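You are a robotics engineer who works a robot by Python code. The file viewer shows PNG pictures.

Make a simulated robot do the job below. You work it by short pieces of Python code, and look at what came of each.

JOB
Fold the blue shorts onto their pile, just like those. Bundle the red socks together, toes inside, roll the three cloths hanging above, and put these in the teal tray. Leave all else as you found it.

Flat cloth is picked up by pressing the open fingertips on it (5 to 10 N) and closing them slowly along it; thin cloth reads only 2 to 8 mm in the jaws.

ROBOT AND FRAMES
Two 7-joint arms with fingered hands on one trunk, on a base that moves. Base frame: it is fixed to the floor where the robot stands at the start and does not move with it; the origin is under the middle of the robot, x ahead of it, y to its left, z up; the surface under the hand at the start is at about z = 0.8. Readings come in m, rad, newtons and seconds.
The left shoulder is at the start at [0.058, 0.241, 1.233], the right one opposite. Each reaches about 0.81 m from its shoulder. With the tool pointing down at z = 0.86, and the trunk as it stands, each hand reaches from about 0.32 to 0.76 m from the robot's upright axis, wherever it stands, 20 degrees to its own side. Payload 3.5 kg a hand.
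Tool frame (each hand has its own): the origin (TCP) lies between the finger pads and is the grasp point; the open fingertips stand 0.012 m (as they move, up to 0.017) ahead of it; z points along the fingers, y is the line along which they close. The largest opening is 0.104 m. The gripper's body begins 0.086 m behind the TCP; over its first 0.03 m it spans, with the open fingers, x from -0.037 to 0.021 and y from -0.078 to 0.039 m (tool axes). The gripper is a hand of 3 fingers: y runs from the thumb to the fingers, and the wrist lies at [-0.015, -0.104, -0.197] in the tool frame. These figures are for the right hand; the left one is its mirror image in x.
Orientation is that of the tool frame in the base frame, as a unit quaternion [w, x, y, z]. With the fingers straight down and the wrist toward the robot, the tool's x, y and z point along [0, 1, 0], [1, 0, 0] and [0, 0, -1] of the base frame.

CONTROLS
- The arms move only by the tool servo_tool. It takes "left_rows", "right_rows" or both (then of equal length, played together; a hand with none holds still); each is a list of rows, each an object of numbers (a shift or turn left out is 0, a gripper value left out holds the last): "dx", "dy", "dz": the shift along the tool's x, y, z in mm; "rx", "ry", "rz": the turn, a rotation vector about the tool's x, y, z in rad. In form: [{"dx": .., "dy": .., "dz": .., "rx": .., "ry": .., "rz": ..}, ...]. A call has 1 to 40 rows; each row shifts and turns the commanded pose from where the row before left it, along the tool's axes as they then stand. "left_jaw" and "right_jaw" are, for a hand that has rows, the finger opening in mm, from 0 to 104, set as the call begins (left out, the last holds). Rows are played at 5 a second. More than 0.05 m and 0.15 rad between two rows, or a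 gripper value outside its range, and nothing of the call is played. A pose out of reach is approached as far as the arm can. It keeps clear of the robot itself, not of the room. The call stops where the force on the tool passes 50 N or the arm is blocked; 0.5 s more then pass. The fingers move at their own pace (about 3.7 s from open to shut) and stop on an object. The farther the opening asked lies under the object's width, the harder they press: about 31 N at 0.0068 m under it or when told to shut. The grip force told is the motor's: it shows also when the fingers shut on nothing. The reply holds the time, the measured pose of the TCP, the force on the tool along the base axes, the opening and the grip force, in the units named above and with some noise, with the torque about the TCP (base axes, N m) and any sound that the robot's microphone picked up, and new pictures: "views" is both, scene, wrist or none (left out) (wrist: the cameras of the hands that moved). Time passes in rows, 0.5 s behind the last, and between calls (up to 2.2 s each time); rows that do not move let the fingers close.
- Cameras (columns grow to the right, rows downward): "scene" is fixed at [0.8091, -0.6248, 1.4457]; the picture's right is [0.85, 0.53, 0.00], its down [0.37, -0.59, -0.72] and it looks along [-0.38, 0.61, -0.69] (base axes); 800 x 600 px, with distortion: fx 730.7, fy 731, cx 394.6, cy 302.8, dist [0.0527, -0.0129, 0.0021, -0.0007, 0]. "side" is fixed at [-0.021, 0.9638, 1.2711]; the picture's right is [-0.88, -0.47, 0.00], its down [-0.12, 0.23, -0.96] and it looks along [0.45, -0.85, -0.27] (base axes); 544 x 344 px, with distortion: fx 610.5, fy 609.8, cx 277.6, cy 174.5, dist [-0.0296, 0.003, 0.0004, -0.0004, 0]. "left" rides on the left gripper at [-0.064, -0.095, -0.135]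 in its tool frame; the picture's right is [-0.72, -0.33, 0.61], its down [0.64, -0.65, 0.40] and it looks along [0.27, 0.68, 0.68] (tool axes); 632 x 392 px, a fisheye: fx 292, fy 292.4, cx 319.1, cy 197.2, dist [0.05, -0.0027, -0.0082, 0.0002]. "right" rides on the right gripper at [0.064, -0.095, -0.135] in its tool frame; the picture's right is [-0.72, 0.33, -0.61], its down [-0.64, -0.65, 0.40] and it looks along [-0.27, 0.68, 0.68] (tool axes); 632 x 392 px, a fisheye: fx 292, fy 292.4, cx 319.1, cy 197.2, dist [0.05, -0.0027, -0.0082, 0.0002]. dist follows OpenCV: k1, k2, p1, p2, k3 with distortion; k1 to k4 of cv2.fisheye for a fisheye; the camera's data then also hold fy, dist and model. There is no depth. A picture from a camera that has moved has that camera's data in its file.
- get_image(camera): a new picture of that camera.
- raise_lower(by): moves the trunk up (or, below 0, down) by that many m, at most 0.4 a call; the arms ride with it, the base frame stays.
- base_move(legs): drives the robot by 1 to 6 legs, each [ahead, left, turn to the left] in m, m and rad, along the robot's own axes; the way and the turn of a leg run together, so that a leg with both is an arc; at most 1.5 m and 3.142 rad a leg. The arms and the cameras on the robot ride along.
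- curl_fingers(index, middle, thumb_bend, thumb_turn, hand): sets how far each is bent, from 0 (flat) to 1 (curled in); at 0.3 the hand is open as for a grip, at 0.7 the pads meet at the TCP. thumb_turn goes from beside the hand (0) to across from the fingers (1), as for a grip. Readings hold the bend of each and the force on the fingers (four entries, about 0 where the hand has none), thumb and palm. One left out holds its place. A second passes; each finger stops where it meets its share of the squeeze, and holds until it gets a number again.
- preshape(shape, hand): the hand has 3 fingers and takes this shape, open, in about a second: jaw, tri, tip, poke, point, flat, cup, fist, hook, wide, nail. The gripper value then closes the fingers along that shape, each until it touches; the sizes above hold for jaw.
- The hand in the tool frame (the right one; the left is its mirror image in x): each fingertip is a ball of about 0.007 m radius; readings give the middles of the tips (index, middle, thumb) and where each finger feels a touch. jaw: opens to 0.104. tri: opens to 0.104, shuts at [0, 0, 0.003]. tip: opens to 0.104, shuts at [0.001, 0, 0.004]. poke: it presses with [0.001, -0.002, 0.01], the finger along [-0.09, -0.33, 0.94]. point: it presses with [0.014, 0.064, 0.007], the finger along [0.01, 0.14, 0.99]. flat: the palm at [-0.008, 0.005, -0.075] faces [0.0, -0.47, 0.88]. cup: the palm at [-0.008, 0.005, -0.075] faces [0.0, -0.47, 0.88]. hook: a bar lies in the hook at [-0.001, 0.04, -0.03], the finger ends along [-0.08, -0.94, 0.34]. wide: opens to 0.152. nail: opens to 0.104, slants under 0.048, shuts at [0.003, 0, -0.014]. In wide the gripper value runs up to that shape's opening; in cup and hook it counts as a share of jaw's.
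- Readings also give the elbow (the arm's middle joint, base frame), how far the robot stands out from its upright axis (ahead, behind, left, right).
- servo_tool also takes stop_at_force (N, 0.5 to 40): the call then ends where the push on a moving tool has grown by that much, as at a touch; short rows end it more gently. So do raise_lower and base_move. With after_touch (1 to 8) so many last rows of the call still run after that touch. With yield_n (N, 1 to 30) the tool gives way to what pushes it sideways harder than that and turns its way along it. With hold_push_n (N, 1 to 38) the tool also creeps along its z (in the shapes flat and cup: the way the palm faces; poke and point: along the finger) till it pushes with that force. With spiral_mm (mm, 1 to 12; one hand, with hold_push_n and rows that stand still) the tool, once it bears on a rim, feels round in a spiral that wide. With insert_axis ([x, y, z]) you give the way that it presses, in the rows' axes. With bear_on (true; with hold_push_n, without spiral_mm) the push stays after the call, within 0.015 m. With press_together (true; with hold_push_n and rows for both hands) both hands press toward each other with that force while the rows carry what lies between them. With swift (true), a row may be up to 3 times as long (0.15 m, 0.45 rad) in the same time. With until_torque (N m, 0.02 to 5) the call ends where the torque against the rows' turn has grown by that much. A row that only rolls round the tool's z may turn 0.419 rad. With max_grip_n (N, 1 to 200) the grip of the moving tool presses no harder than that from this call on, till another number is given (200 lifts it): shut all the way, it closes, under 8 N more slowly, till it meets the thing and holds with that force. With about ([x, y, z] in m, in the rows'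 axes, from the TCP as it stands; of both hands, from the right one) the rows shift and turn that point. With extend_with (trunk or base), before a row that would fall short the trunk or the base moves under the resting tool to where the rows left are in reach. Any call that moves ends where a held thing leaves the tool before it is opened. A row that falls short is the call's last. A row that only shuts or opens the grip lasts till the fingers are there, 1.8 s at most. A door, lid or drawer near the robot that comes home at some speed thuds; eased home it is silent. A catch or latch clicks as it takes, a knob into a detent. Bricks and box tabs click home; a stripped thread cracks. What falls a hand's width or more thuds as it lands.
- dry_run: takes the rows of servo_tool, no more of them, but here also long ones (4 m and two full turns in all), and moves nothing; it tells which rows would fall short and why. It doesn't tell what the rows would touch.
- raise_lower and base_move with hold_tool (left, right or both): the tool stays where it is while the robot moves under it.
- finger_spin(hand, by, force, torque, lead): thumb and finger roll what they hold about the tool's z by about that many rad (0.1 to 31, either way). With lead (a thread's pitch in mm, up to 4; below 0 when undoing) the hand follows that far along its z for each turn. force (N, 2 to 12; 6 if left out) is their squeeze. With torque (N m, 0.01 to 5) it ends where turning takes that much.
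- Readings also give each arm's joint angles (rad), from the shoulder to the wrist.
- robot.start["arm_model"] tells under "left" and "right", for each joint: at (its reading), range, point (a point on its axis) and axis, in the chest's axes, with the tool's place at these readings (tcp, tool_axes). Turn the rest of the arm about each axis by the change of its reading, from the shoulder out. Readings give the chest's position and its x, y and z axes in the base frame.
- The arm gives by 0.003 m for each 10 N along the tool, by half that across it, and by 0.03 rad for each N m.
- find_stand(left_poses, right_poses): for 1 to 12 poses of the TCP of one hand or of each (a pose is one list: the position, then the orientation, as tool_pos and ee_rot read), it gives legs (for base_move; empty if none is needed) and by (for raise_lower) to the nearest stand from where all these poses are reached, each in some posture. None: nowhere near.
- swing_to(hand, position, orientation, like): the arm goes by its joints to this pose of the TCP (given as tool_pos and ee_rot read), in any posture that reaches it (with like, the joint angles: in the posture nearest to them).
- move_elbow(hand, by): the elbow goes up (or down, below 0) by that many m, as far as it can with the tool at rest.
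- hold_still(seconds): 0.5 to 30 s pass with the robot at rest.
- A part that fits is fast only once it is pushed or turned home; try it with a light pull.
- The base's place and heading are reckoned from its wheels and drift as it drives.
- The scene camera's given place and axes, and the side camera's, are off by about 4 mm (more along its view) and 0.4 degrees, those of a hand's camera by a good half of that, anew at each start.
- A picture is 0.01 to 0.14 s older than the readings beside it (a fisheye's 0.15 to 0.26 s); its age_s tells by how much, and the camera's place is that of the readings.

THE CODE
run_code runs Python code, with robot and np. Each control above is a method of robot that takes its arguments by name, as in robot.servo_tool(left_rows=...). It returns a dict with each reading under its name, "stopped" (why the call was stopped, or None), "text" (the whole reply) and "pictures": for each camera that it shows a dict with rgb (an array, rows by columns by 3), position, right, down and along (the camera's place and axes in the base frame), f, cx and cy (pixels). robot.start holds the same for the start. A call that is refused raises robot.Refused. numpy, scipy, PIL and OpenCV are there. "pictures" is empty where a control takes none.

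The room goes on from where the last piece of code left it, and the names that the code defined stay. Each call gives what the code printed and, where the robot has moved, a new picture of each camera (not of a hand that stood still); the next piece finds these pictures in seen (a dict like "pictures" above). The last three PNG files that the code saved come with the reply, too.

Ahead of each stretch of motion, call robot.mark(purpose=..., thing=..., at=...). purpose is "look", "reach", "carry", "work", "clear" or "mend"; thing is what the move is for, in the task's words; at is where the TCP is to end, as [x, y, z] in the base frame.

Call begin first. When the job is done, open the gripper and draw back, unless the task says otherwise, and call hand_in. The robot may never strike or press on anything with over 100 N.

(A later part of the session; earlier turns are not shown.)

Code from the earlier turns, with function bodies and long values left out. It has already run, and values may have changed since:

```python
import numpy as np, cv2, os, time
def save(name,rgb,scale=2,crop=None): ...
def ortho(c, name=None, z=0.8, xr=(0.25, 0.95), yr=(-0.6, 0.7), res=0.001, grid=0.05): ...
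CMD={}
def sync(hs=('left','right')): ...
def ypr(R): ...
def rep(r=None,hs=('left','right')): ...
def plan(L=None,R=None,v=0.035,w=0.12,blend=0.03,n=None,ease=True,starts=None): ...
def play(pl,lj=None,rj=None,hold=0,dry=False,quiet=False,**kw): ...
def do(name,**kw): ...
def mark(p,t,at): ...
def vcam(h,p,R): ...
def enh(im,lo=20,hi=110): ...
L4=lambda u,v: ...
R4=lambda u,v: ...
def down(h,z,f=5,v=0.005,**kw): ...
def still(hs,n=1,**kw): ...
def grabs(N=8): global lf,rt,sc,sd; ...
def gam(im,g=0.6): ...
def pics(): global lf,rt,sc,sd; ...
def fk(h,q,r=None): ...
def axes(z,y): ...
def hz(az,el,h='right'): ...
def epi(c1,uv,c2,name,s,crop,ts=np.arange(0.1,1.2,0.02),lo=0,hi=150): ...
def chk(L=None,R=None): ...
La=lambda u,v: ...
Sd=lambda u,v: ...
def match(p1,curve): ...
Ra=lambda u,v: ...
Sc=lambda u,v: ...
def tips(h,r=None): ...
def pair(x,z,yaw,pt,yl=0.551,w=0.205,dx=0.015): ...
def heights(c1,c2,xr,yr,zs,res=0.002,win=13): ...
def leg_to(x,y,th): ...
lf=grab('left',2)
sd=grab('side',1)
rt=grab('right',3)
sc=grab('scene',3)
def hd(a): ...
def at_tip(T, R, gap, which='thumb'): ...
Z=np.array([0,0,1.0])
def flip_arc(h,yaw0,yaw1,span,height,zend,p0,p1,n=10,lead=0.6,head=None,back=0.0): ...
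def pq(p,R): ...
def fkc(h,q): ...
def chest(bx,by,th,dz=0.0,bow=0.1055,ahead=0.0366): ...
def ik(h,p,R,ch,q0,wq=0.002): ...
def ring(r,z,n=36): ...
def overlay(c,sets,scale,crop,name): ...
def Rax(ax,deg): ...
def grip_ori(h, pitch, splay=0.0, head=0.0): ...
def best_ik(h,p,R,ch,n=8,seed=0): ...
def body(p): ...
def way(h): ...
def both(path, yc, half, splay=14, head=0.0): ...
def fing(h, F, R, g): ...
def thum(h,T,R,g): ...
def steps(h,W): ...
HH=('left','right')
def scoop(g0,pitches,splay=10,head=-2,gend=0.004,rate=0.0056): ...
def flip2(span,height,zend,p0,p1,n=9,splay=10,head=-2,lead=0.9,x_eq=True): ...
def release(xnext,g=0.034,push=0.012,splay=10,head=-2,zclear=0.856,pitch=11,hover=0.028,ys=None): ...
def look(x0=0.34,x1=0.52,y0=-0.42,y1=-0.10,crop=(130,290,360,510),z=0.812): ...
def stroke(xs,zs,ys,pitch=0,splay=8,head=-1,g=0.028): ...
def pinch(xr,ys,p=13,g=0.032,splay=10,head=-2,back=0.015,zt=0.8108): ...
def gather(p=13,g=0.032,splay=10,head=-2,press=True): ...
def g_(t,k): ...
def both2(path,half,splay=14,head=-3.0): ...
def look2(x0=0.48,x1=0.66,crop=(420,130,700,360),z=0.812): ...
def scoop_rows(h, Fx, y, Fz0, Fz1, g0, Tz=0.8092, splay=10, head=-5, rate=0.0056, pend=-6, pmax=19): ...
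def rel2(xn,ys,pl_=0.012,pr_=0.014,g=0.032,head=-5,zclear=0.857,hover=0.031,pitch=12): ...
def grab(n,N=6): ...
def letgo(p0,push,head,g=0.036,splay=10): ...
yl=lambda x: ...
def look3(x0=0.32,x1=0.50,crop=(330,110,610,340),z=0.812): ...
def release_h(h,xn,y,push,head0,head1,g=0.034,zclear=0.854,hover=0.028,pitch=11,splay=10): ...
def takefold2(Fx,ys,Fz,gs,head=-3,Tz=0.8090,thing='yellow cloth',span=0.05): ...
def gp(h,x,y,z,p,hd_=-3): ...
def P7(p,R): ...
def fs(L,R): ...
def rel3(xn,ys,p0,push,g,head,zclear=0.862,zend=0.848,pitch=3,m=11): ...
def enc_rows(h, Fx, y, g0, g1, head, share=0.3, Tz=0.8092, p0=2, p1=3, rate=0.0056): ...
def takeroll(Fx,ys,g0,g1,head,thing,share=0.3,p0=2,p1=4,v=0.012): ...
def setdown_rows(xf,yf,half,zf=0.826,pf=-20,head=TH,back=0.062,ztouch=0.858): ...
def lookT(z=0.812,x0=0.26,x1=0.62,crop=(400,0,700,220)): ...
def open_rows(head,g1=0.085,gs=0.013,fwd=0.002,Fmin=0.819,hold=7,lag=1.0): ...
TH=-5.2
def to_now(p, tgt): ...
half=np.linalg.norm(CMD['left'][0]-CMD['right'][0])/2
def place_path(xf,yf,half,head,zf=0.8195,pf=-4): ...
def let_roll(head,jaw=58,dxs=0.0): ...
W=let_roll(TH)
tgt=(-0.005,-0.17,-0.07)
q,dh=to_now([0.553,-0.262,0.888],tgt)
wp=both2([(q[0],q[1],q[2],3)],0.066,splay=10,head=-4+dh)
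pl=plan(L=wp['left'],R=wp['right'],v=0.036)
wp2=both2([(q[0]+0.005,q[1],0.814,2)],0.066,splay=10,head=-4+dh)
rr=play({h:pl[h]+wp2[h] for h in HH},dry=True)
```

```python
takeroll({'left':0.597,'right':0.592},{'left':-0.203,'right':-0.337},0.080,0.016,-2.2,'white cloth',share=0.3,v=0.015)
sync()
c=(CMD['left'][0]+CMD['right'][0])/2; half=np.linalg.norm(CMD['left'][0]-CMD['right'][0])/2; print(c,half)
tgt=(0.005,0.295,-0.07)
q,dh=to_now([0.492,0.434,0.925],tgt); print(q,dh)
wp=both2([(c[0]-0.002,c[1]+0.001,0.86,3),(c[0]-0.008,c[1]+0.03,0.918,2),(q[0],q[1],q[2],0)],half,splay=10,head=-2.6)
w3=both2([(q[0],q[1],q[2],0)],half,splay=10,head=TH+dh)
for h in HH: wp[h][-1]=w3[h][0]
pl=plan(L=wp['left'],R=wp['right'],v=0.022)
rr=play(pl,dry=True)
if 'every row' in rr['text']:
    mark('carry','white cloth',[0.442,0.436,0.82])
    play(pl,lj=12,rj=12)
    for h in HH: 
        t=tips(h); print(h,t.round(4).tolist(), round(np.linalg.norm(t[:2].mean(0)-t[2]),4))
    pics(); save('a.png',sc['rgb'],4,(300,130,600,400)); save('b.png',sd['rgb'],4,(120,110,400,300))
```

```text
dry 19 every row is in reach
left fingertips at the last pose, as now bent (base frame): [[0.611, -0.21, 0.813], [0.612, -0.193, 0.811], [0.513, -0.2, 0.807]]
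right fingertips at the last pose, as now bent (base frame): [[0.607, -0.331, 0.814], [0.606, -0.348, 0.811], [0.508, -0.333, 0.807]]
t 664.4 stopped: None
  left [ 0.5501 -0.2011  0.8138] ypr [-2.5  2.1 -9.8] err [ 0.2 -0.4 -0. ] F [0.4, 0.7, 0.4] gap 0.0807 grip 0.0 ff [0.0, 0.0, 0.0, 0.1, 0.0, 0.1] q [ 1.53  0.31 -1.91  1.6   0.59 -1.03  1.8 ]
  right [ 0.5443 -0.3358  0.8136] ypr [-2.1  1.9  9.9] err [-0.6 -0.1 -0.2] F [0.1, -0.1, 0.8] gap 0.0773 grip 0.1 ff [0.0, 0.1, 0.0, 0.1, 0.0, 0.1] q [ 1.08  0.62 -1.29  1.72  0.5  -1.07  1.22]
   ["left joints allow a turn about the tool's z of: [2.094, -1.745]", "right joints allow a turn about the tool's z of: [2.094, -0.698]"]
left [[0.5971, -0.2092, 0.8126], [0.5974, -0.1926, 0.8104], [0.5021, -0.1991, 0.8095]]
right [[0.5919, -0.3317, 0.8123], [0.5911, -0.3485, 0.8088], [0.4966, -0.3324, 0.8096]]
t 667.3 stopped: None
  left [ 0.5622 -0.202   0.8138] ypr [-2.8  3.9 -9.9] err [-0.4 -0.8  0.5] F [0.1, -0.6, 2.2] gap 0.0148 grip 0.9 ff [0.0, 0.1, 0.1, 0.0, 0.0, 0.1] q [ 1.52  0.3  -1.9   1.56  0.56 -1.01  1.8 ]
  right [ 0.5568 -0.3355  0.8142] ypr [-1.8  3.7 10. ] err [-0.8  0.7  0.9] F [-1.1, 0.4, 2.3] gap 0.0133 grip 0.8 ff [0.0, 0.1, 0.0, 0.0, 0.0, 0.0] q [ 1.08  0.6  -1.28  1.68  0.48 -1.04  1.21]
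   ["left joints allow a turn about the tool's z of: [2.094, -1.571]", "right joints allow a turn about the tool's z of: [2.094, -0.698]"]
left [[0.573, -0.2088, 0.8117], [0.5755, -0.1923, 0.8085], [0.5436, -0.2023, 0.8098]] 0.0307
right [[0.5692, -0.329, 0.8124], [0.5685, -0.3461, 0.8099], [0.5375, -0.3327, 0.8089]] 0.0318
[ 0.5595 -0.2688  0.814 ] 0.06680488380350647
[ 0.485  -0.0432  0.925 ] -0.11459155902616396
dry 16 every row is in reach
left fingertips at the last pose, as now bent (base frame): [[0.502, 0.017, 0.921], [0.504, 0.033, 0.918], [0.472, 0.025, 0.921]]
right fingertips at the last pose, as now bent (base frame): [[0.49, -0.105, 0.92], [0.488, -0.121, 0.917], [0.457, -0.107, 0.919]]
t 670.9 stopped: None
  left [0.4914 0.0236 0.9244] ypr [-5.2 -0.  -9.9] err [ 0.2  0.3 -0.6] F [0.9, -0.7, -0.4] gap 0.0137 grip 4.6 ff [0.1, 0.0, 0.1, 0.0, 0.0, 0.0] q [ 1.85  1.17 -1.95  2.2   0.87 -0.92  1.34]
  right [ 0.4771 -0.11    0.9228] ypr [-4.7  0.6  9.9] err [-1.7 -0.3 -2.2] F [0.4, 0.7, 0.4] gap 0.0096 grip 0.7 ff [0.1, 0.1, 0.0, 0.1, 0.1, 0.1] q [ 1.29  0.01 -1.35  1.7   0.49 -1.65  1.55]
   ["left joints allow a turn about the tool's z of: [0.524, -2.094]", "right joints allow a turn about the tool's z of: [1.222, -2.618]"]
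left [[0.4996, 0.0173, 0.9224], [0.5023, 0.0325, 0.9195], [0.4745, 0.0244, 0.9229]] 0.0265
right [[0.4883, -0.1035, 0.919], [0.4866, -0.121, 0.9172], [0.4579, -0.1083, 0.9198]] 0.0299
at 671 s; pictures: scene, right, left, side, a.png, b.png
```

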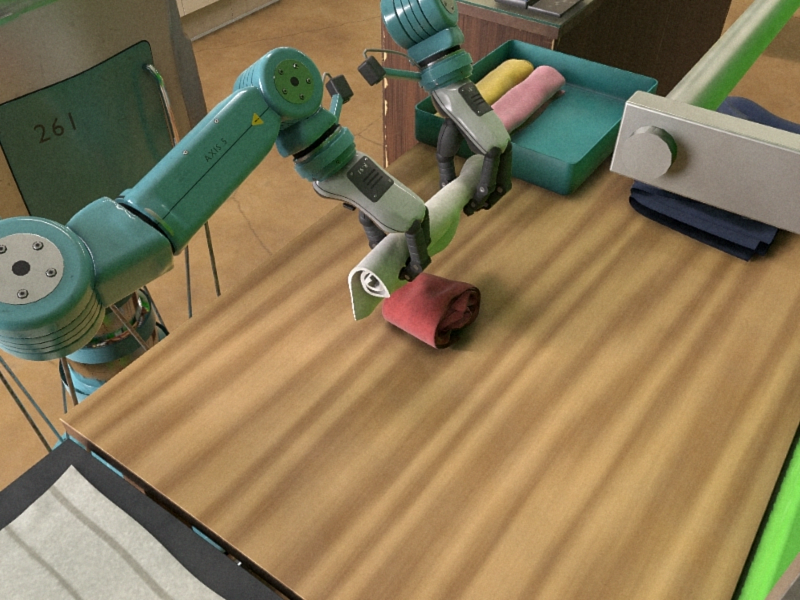

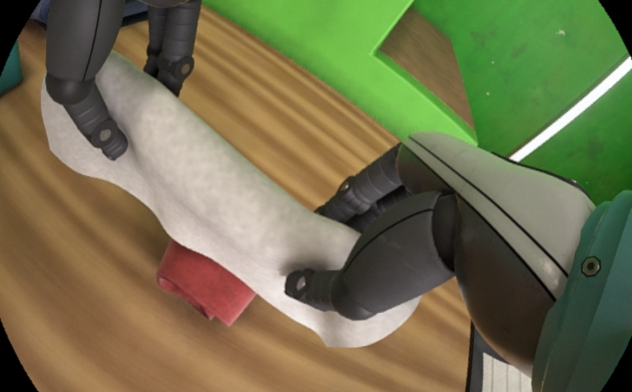

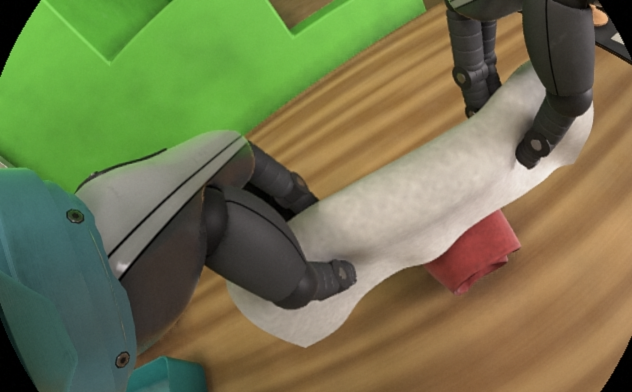

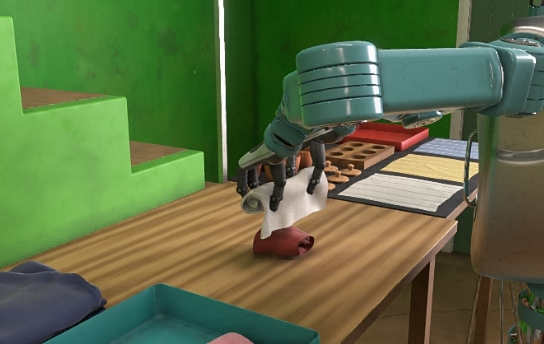

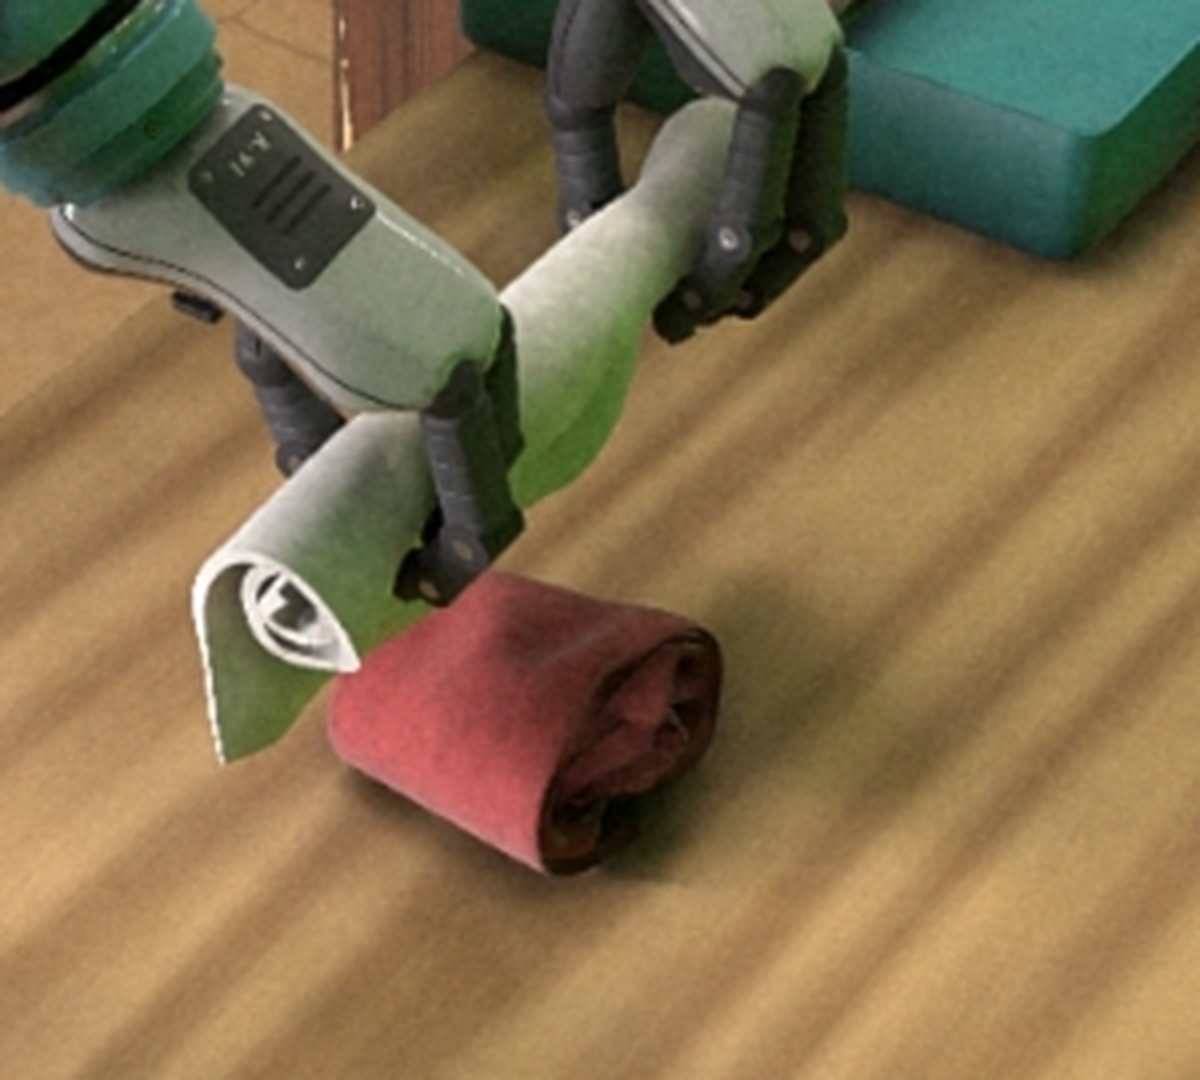

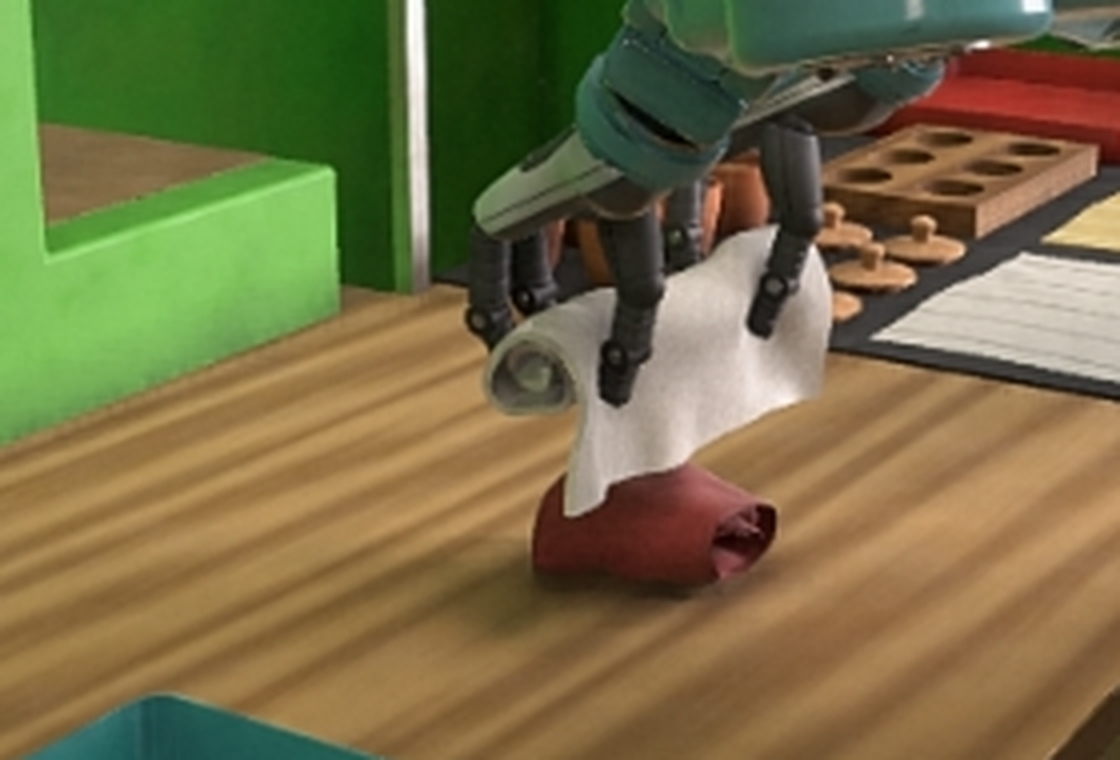

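```python
tgt=(0.025,0.295,-0.07)
lg=leg_to(*tgt); print(lg)
r=do('base_move',legs=[lg]); sync(); rep(); print(r['robot x, y, heading'],r['left_elbow'])
pics(); save('a.png',sc['rgb'],4,(380,0,700,230))
ortho(lf,'o1.png',z=0.854,xr=(0.30,0.68),yr=(0.22,0.66),res=0.0005,grid=0.02)
ortho(rt,'o2.png',z=0.854,xr=(0.30,0.68),yr=(0.22,0.66),res=0.0005,grid=0.02)
print(lf['position'],rt['position'])
```

```text
[-0.00655058279672416, 0.47693699343024515, 0.001999999999999988]
t 676.9 stopped: None
  left [0.5201 0.5011 0.9242] ypr [-5.5 -0.  -9.9] err [0. 0. 0.] F [0.5, -0.9, 0.0] gap 0.0137 grip 5.1 ff [0.0, 0.1, 0.0, 0.0, 0.0, 0.0] q [ 1.85  1.17 -1.95  2.2   0.87 -0.92  1.34]
  right [0.5053 0.368  0.9231] ypr [-4.8  0.6  9.9] err [0. 0. 0.] F [0.0, 0.5, -0.2] gap 0.0096 grip 0.7 ff [0.0, 0.0, 0.1, 0.1, 0.0, 0.0] q [ 1.29  0.01 -1.35  1.7   0.49 -1.65  1.55]
[0.0207, 0.2979, -0.074] [0.275, 0.788, 1.185]
[0.4233 0.4706 1.0688] [0.413  0.4164 1.0655]
at 677 s; pictures: scene, right, left, side, a.png, o1.png, o2.png
```

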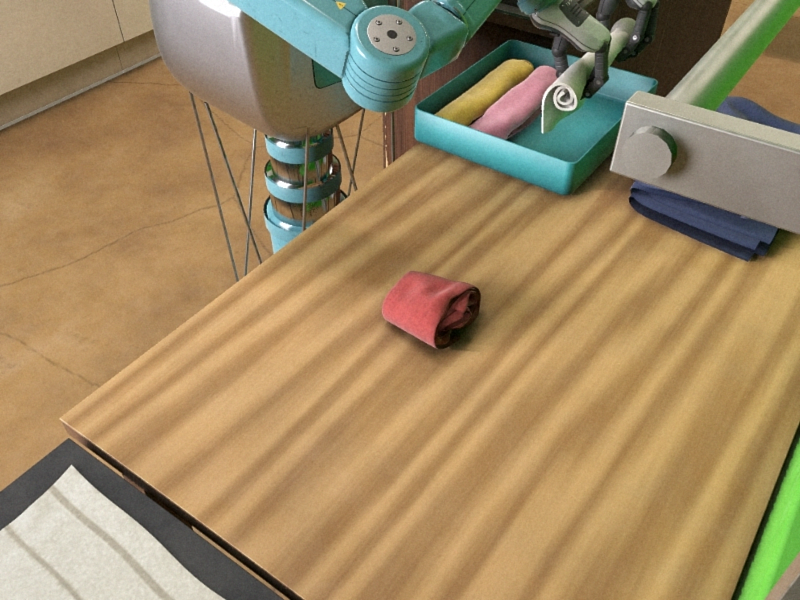

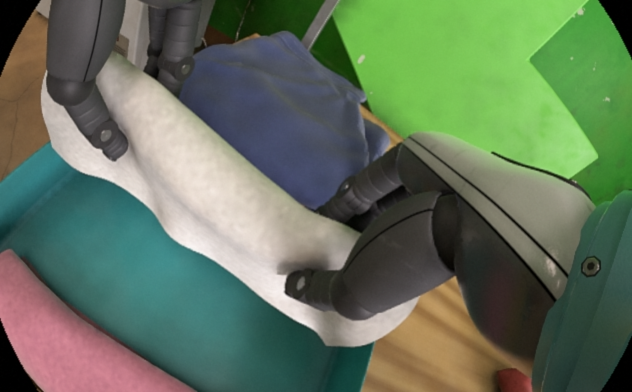

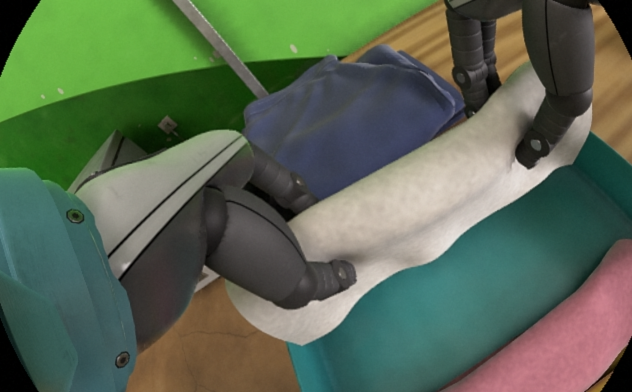

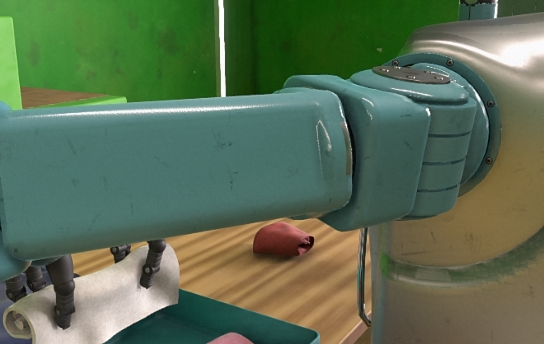

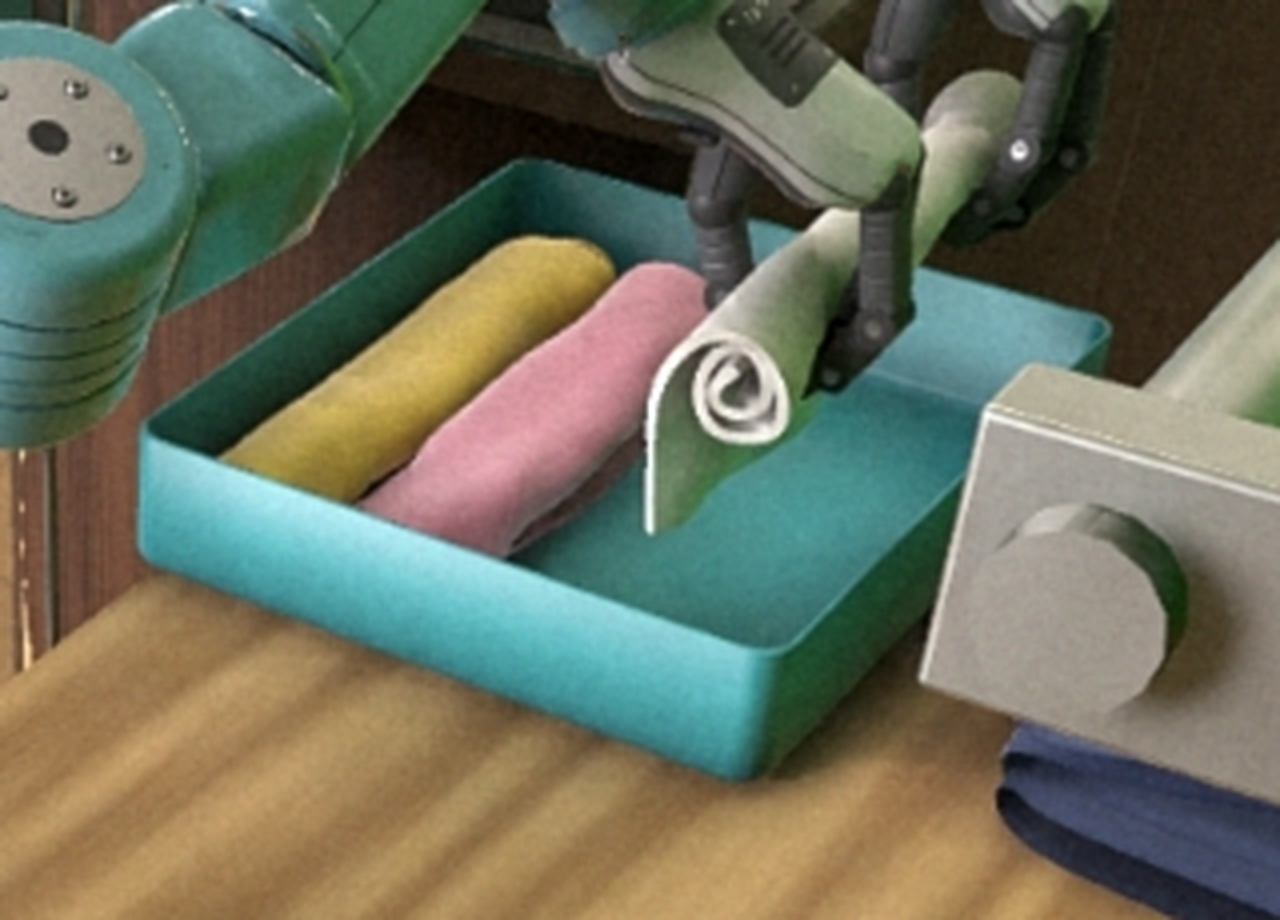

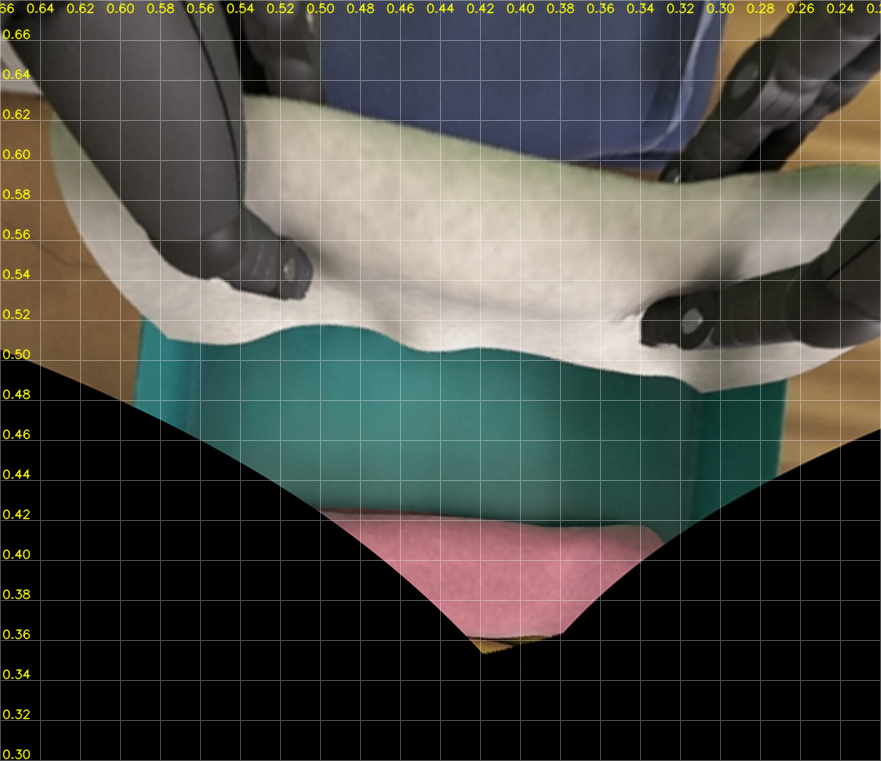

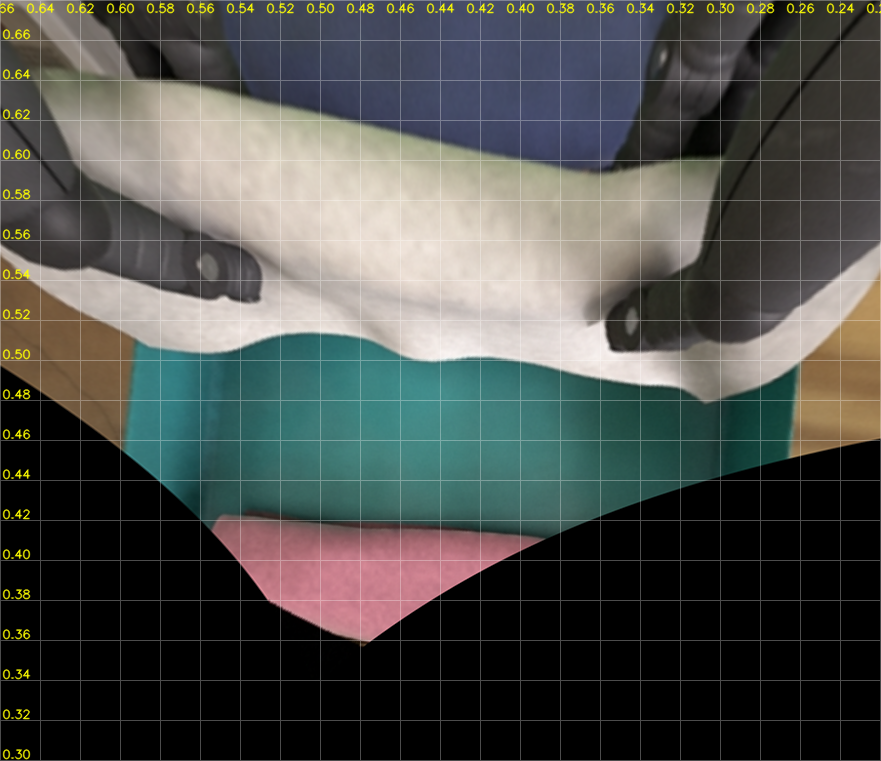

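```python
u_=hd(TH); F=np.array([0.441,0.434,0]); path=[]
for b,z,p in ((0.072,0.885,1),(0.070,0.860,1),(0.049,0.843,0),(0.023,0.827,-4),(0,0.8212,-8)):
    q=F+u_*b; path.append((q[0],q[1],z,p))
wp=both2(path,half,splay=10,head=TH)
pl=plan(L=wp['left'],R=wp['right'],v=0.012,w=0.07,blend=0.012)
rr=play(pl,dry=True)
if 'every row' in rr['text']:
    play(pl)
    for h in HH: print(h,tips(h).round(4).tolist())
    lookT(z=0.82,x0=0.32,x1=0.60)
```

```text
dry 14 every row is in reach
left fingertips at the last pose, as now bent (base frame): [[0.455, 0.493, 0.818], [0.457, 0.51, 0.815], [0.43, 0.501, 0.822]]
right fingertips at the last pose, as now bent (base frame): [[0.446, 0.373, 0.816], [0.443, 0.356, 0.814], [0.417, 0.369, 0.821]]
t 680.1 stopped: None
  left [0.447  0.5002 0.8218] ypr [-3.8 -8.1 -9.8] err [-0.1 -0.3  0.6] F [0.7, -0.1, 1.2] gap 0.0137 grip 5.0 ff [0.0, 0.0, 0.0, 0.0, 0.0, 0.0] q [ 1.6   1.16 -2.04  2.25  0.61 -0.89  1.53]
  right [0.4351 0.3677 0.8213] ypr [-6.5 -8.   9.9] err [0.2 0.2 0.1] F [1.4, 0.3, 1.7] gap 0.0096 grip 0.7 ff [0.0, 0.1, 0.0, 0.0, 0.1, 0.1] q [ 1.07  0.05 -1.46  1.75  0.42 -1.6   1.64]
   ["left joints allow a turn about the tool's z of: [0.524, -1.92]", "right joints allow a turn about the tool's z of: [1.396, -1.222]"]
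left [[0.4548, 0.4939, 0.8186], [0.4559, 0.5098, 0.8151], [0.4301, 0.501, 0.8227]]
right [[0.4455, 0.3734, 0.8163], [0.4428, 0.3563, 0.8147], [0.4157, 0.3695, 0.8211]]
at 680 s; pictures: scene, right, left, side, a.png, o1.png, o2.png
```

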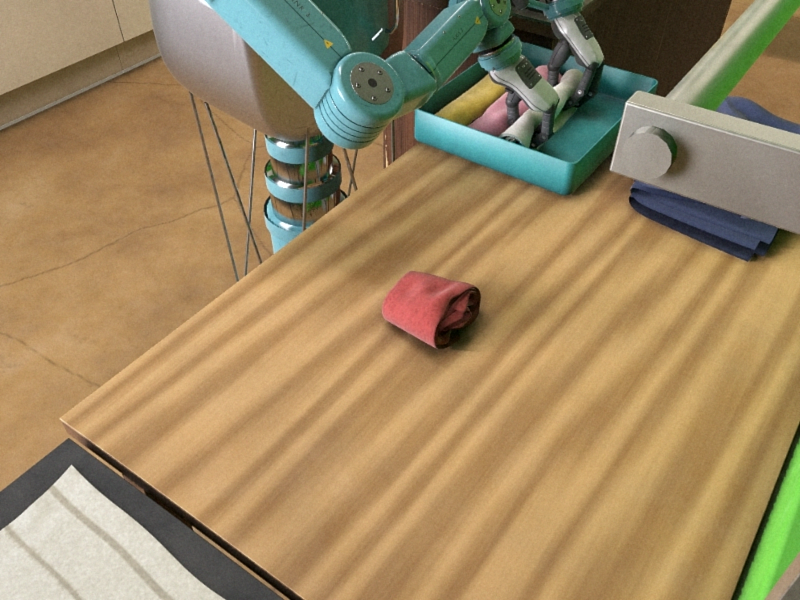

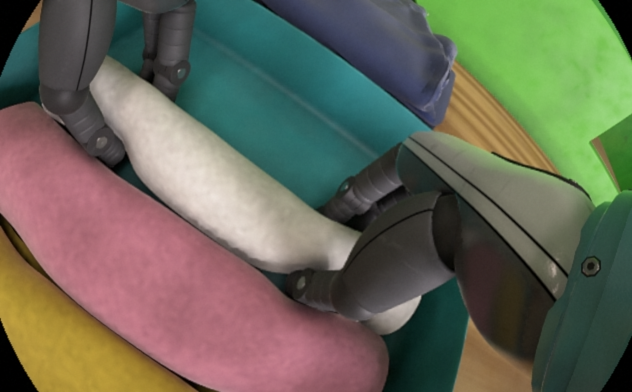

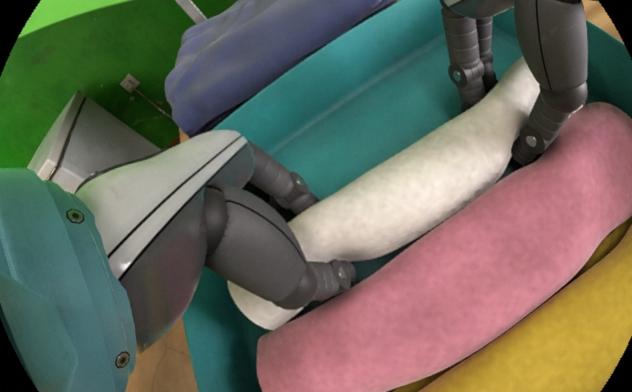

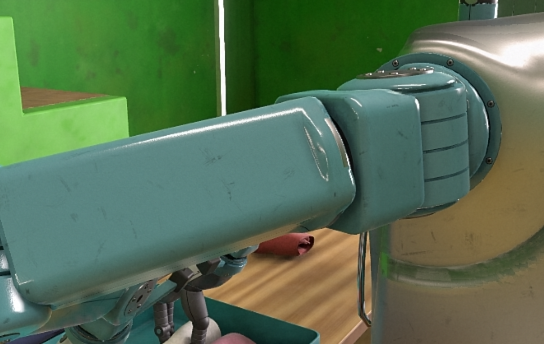

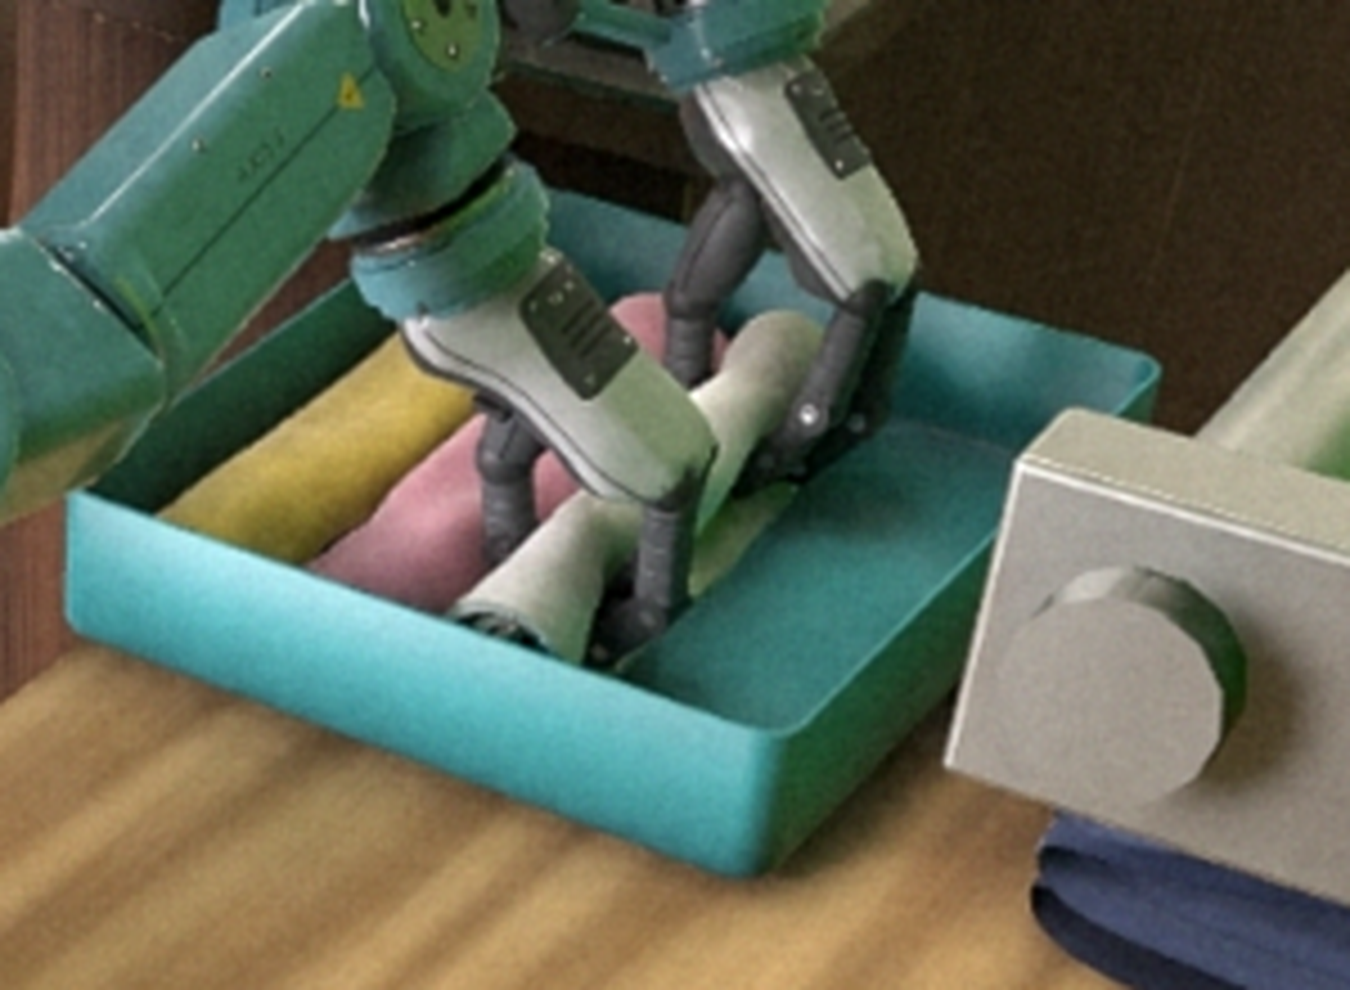

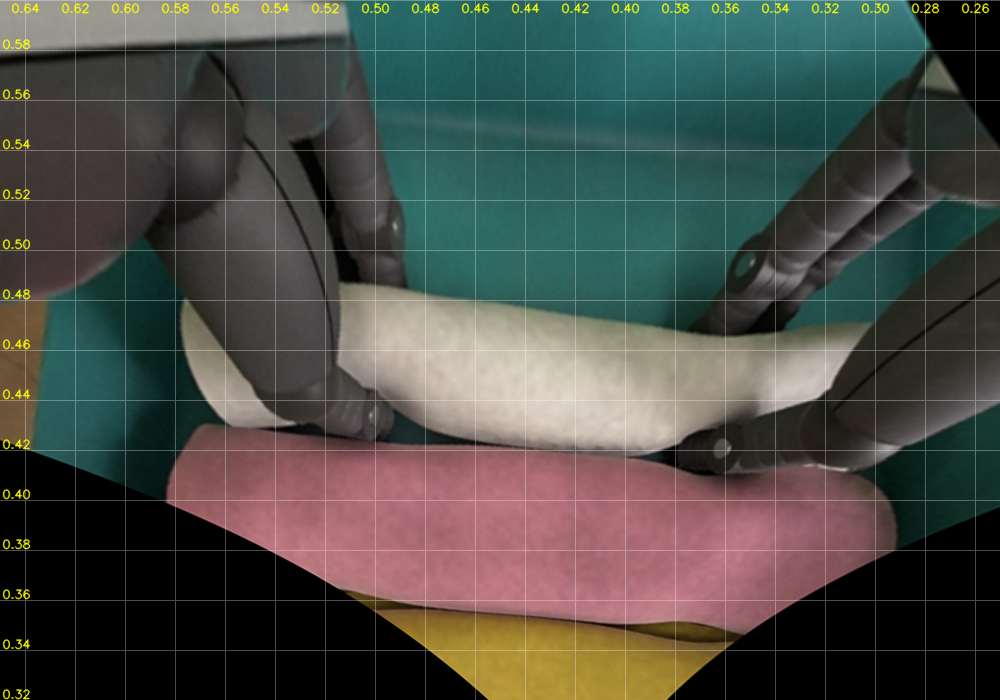

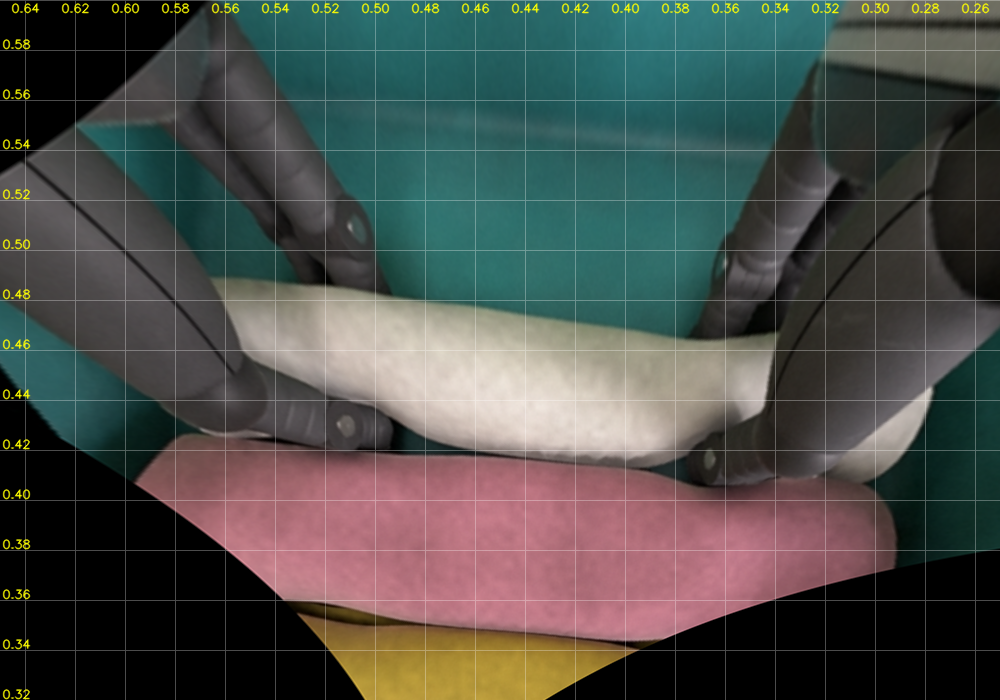

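```python
sync(); u_=hd(TH); W={h:[] for h in HH}
for h in HH:
    P=CMD[h][0].copy()
    for f,dz,p in ((0.1,0.002,-6.5),(0.2,0.003,-5),(0.3,0.003,-4),(0.4,0.003,-3),(0.5,0.003,-2.5),(0.65,0.003,-2),(0.8,0.003,-2),(0.9,0.003,-2),(1,0.005,-2),(1,0.010,-2),(1,0.019,-1.5),(1,0.032,-1),(1,0.048,-0.5),(1,0.063,0),(1,0.073,0)):
        W[h].append((P+u_*(0.001*f)+Z*dz,grip_ori(h,p,10,TH)))
rr=play(W,dry=True)
if 'every row' in rr['text']:
    mark('clear','white cloth',(W['left'][-1][0]+W['right'][-1][0])/2)
    play(W,lj=58,rj=58)
    for h in HH: print(h,tips(h).round(4).tolist())
    lookT(z=0.82,x0=0.28,x1=0.62)
```

```text
dry 15 every row is in reach
left fingertips at the last pose, as now bent (base frame): [[0.456, 0.493, 0.892], [0.458, 0.51, 0.89], [0.431, 0.501, 0.893]]
right fingertips at the last pose, as now bent (base frame): [[0.446, 0.373, 0.89], [0.444, 0.356, 0.889], [0.418, 0.369, 0.891]]
t 684.2 stopped: None
  left [0.4479 0.5006 0.8947] ypr [-5.1 -0.  -9.9] err [-0.1  0.5 -0.1] F [0.6, 0.0, -0.7] gap 0.0562 grip 0.1 ff [0.0, 0.1, 0.0, 0.0, 0.0, 0.0] q [ 1.69  1.29 -1.94  2.44  0.61 -1.    1.5 ]
  right [0.4356 0.3672 0.8937] ypr [-5.2 -0.3 10.1] err [-0.5 -0.4 -0.6] F [0.1, -0.4, 0.0] gap 0.0585 grip 0.0 ff [0.0, 0.1, 0.1, 0.0, 0.1, 0.0] q [ 1.17  0.02 -1.42  1.91  0.39 -1.79  1.67]
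   ["left joints allow a turn about the tool's z of: [0.524, -1.745]", "right joints allow a turn about the tool's z of: [1.396, -4.189]"]
left [[0.4829, 0.491, 0.8913], [0.4849, 0.5072, 0.8888], [0.4104, 0.5033, 0.8925]]
right [[0.4718, 0.37, 0.8911], [0.4705, 0.3537, 0.8871], [0.3987, 0.3712, 0.8912]]
at 684 s; pictures: scene, right, left, side, a.png, o1.png, o2.png
```

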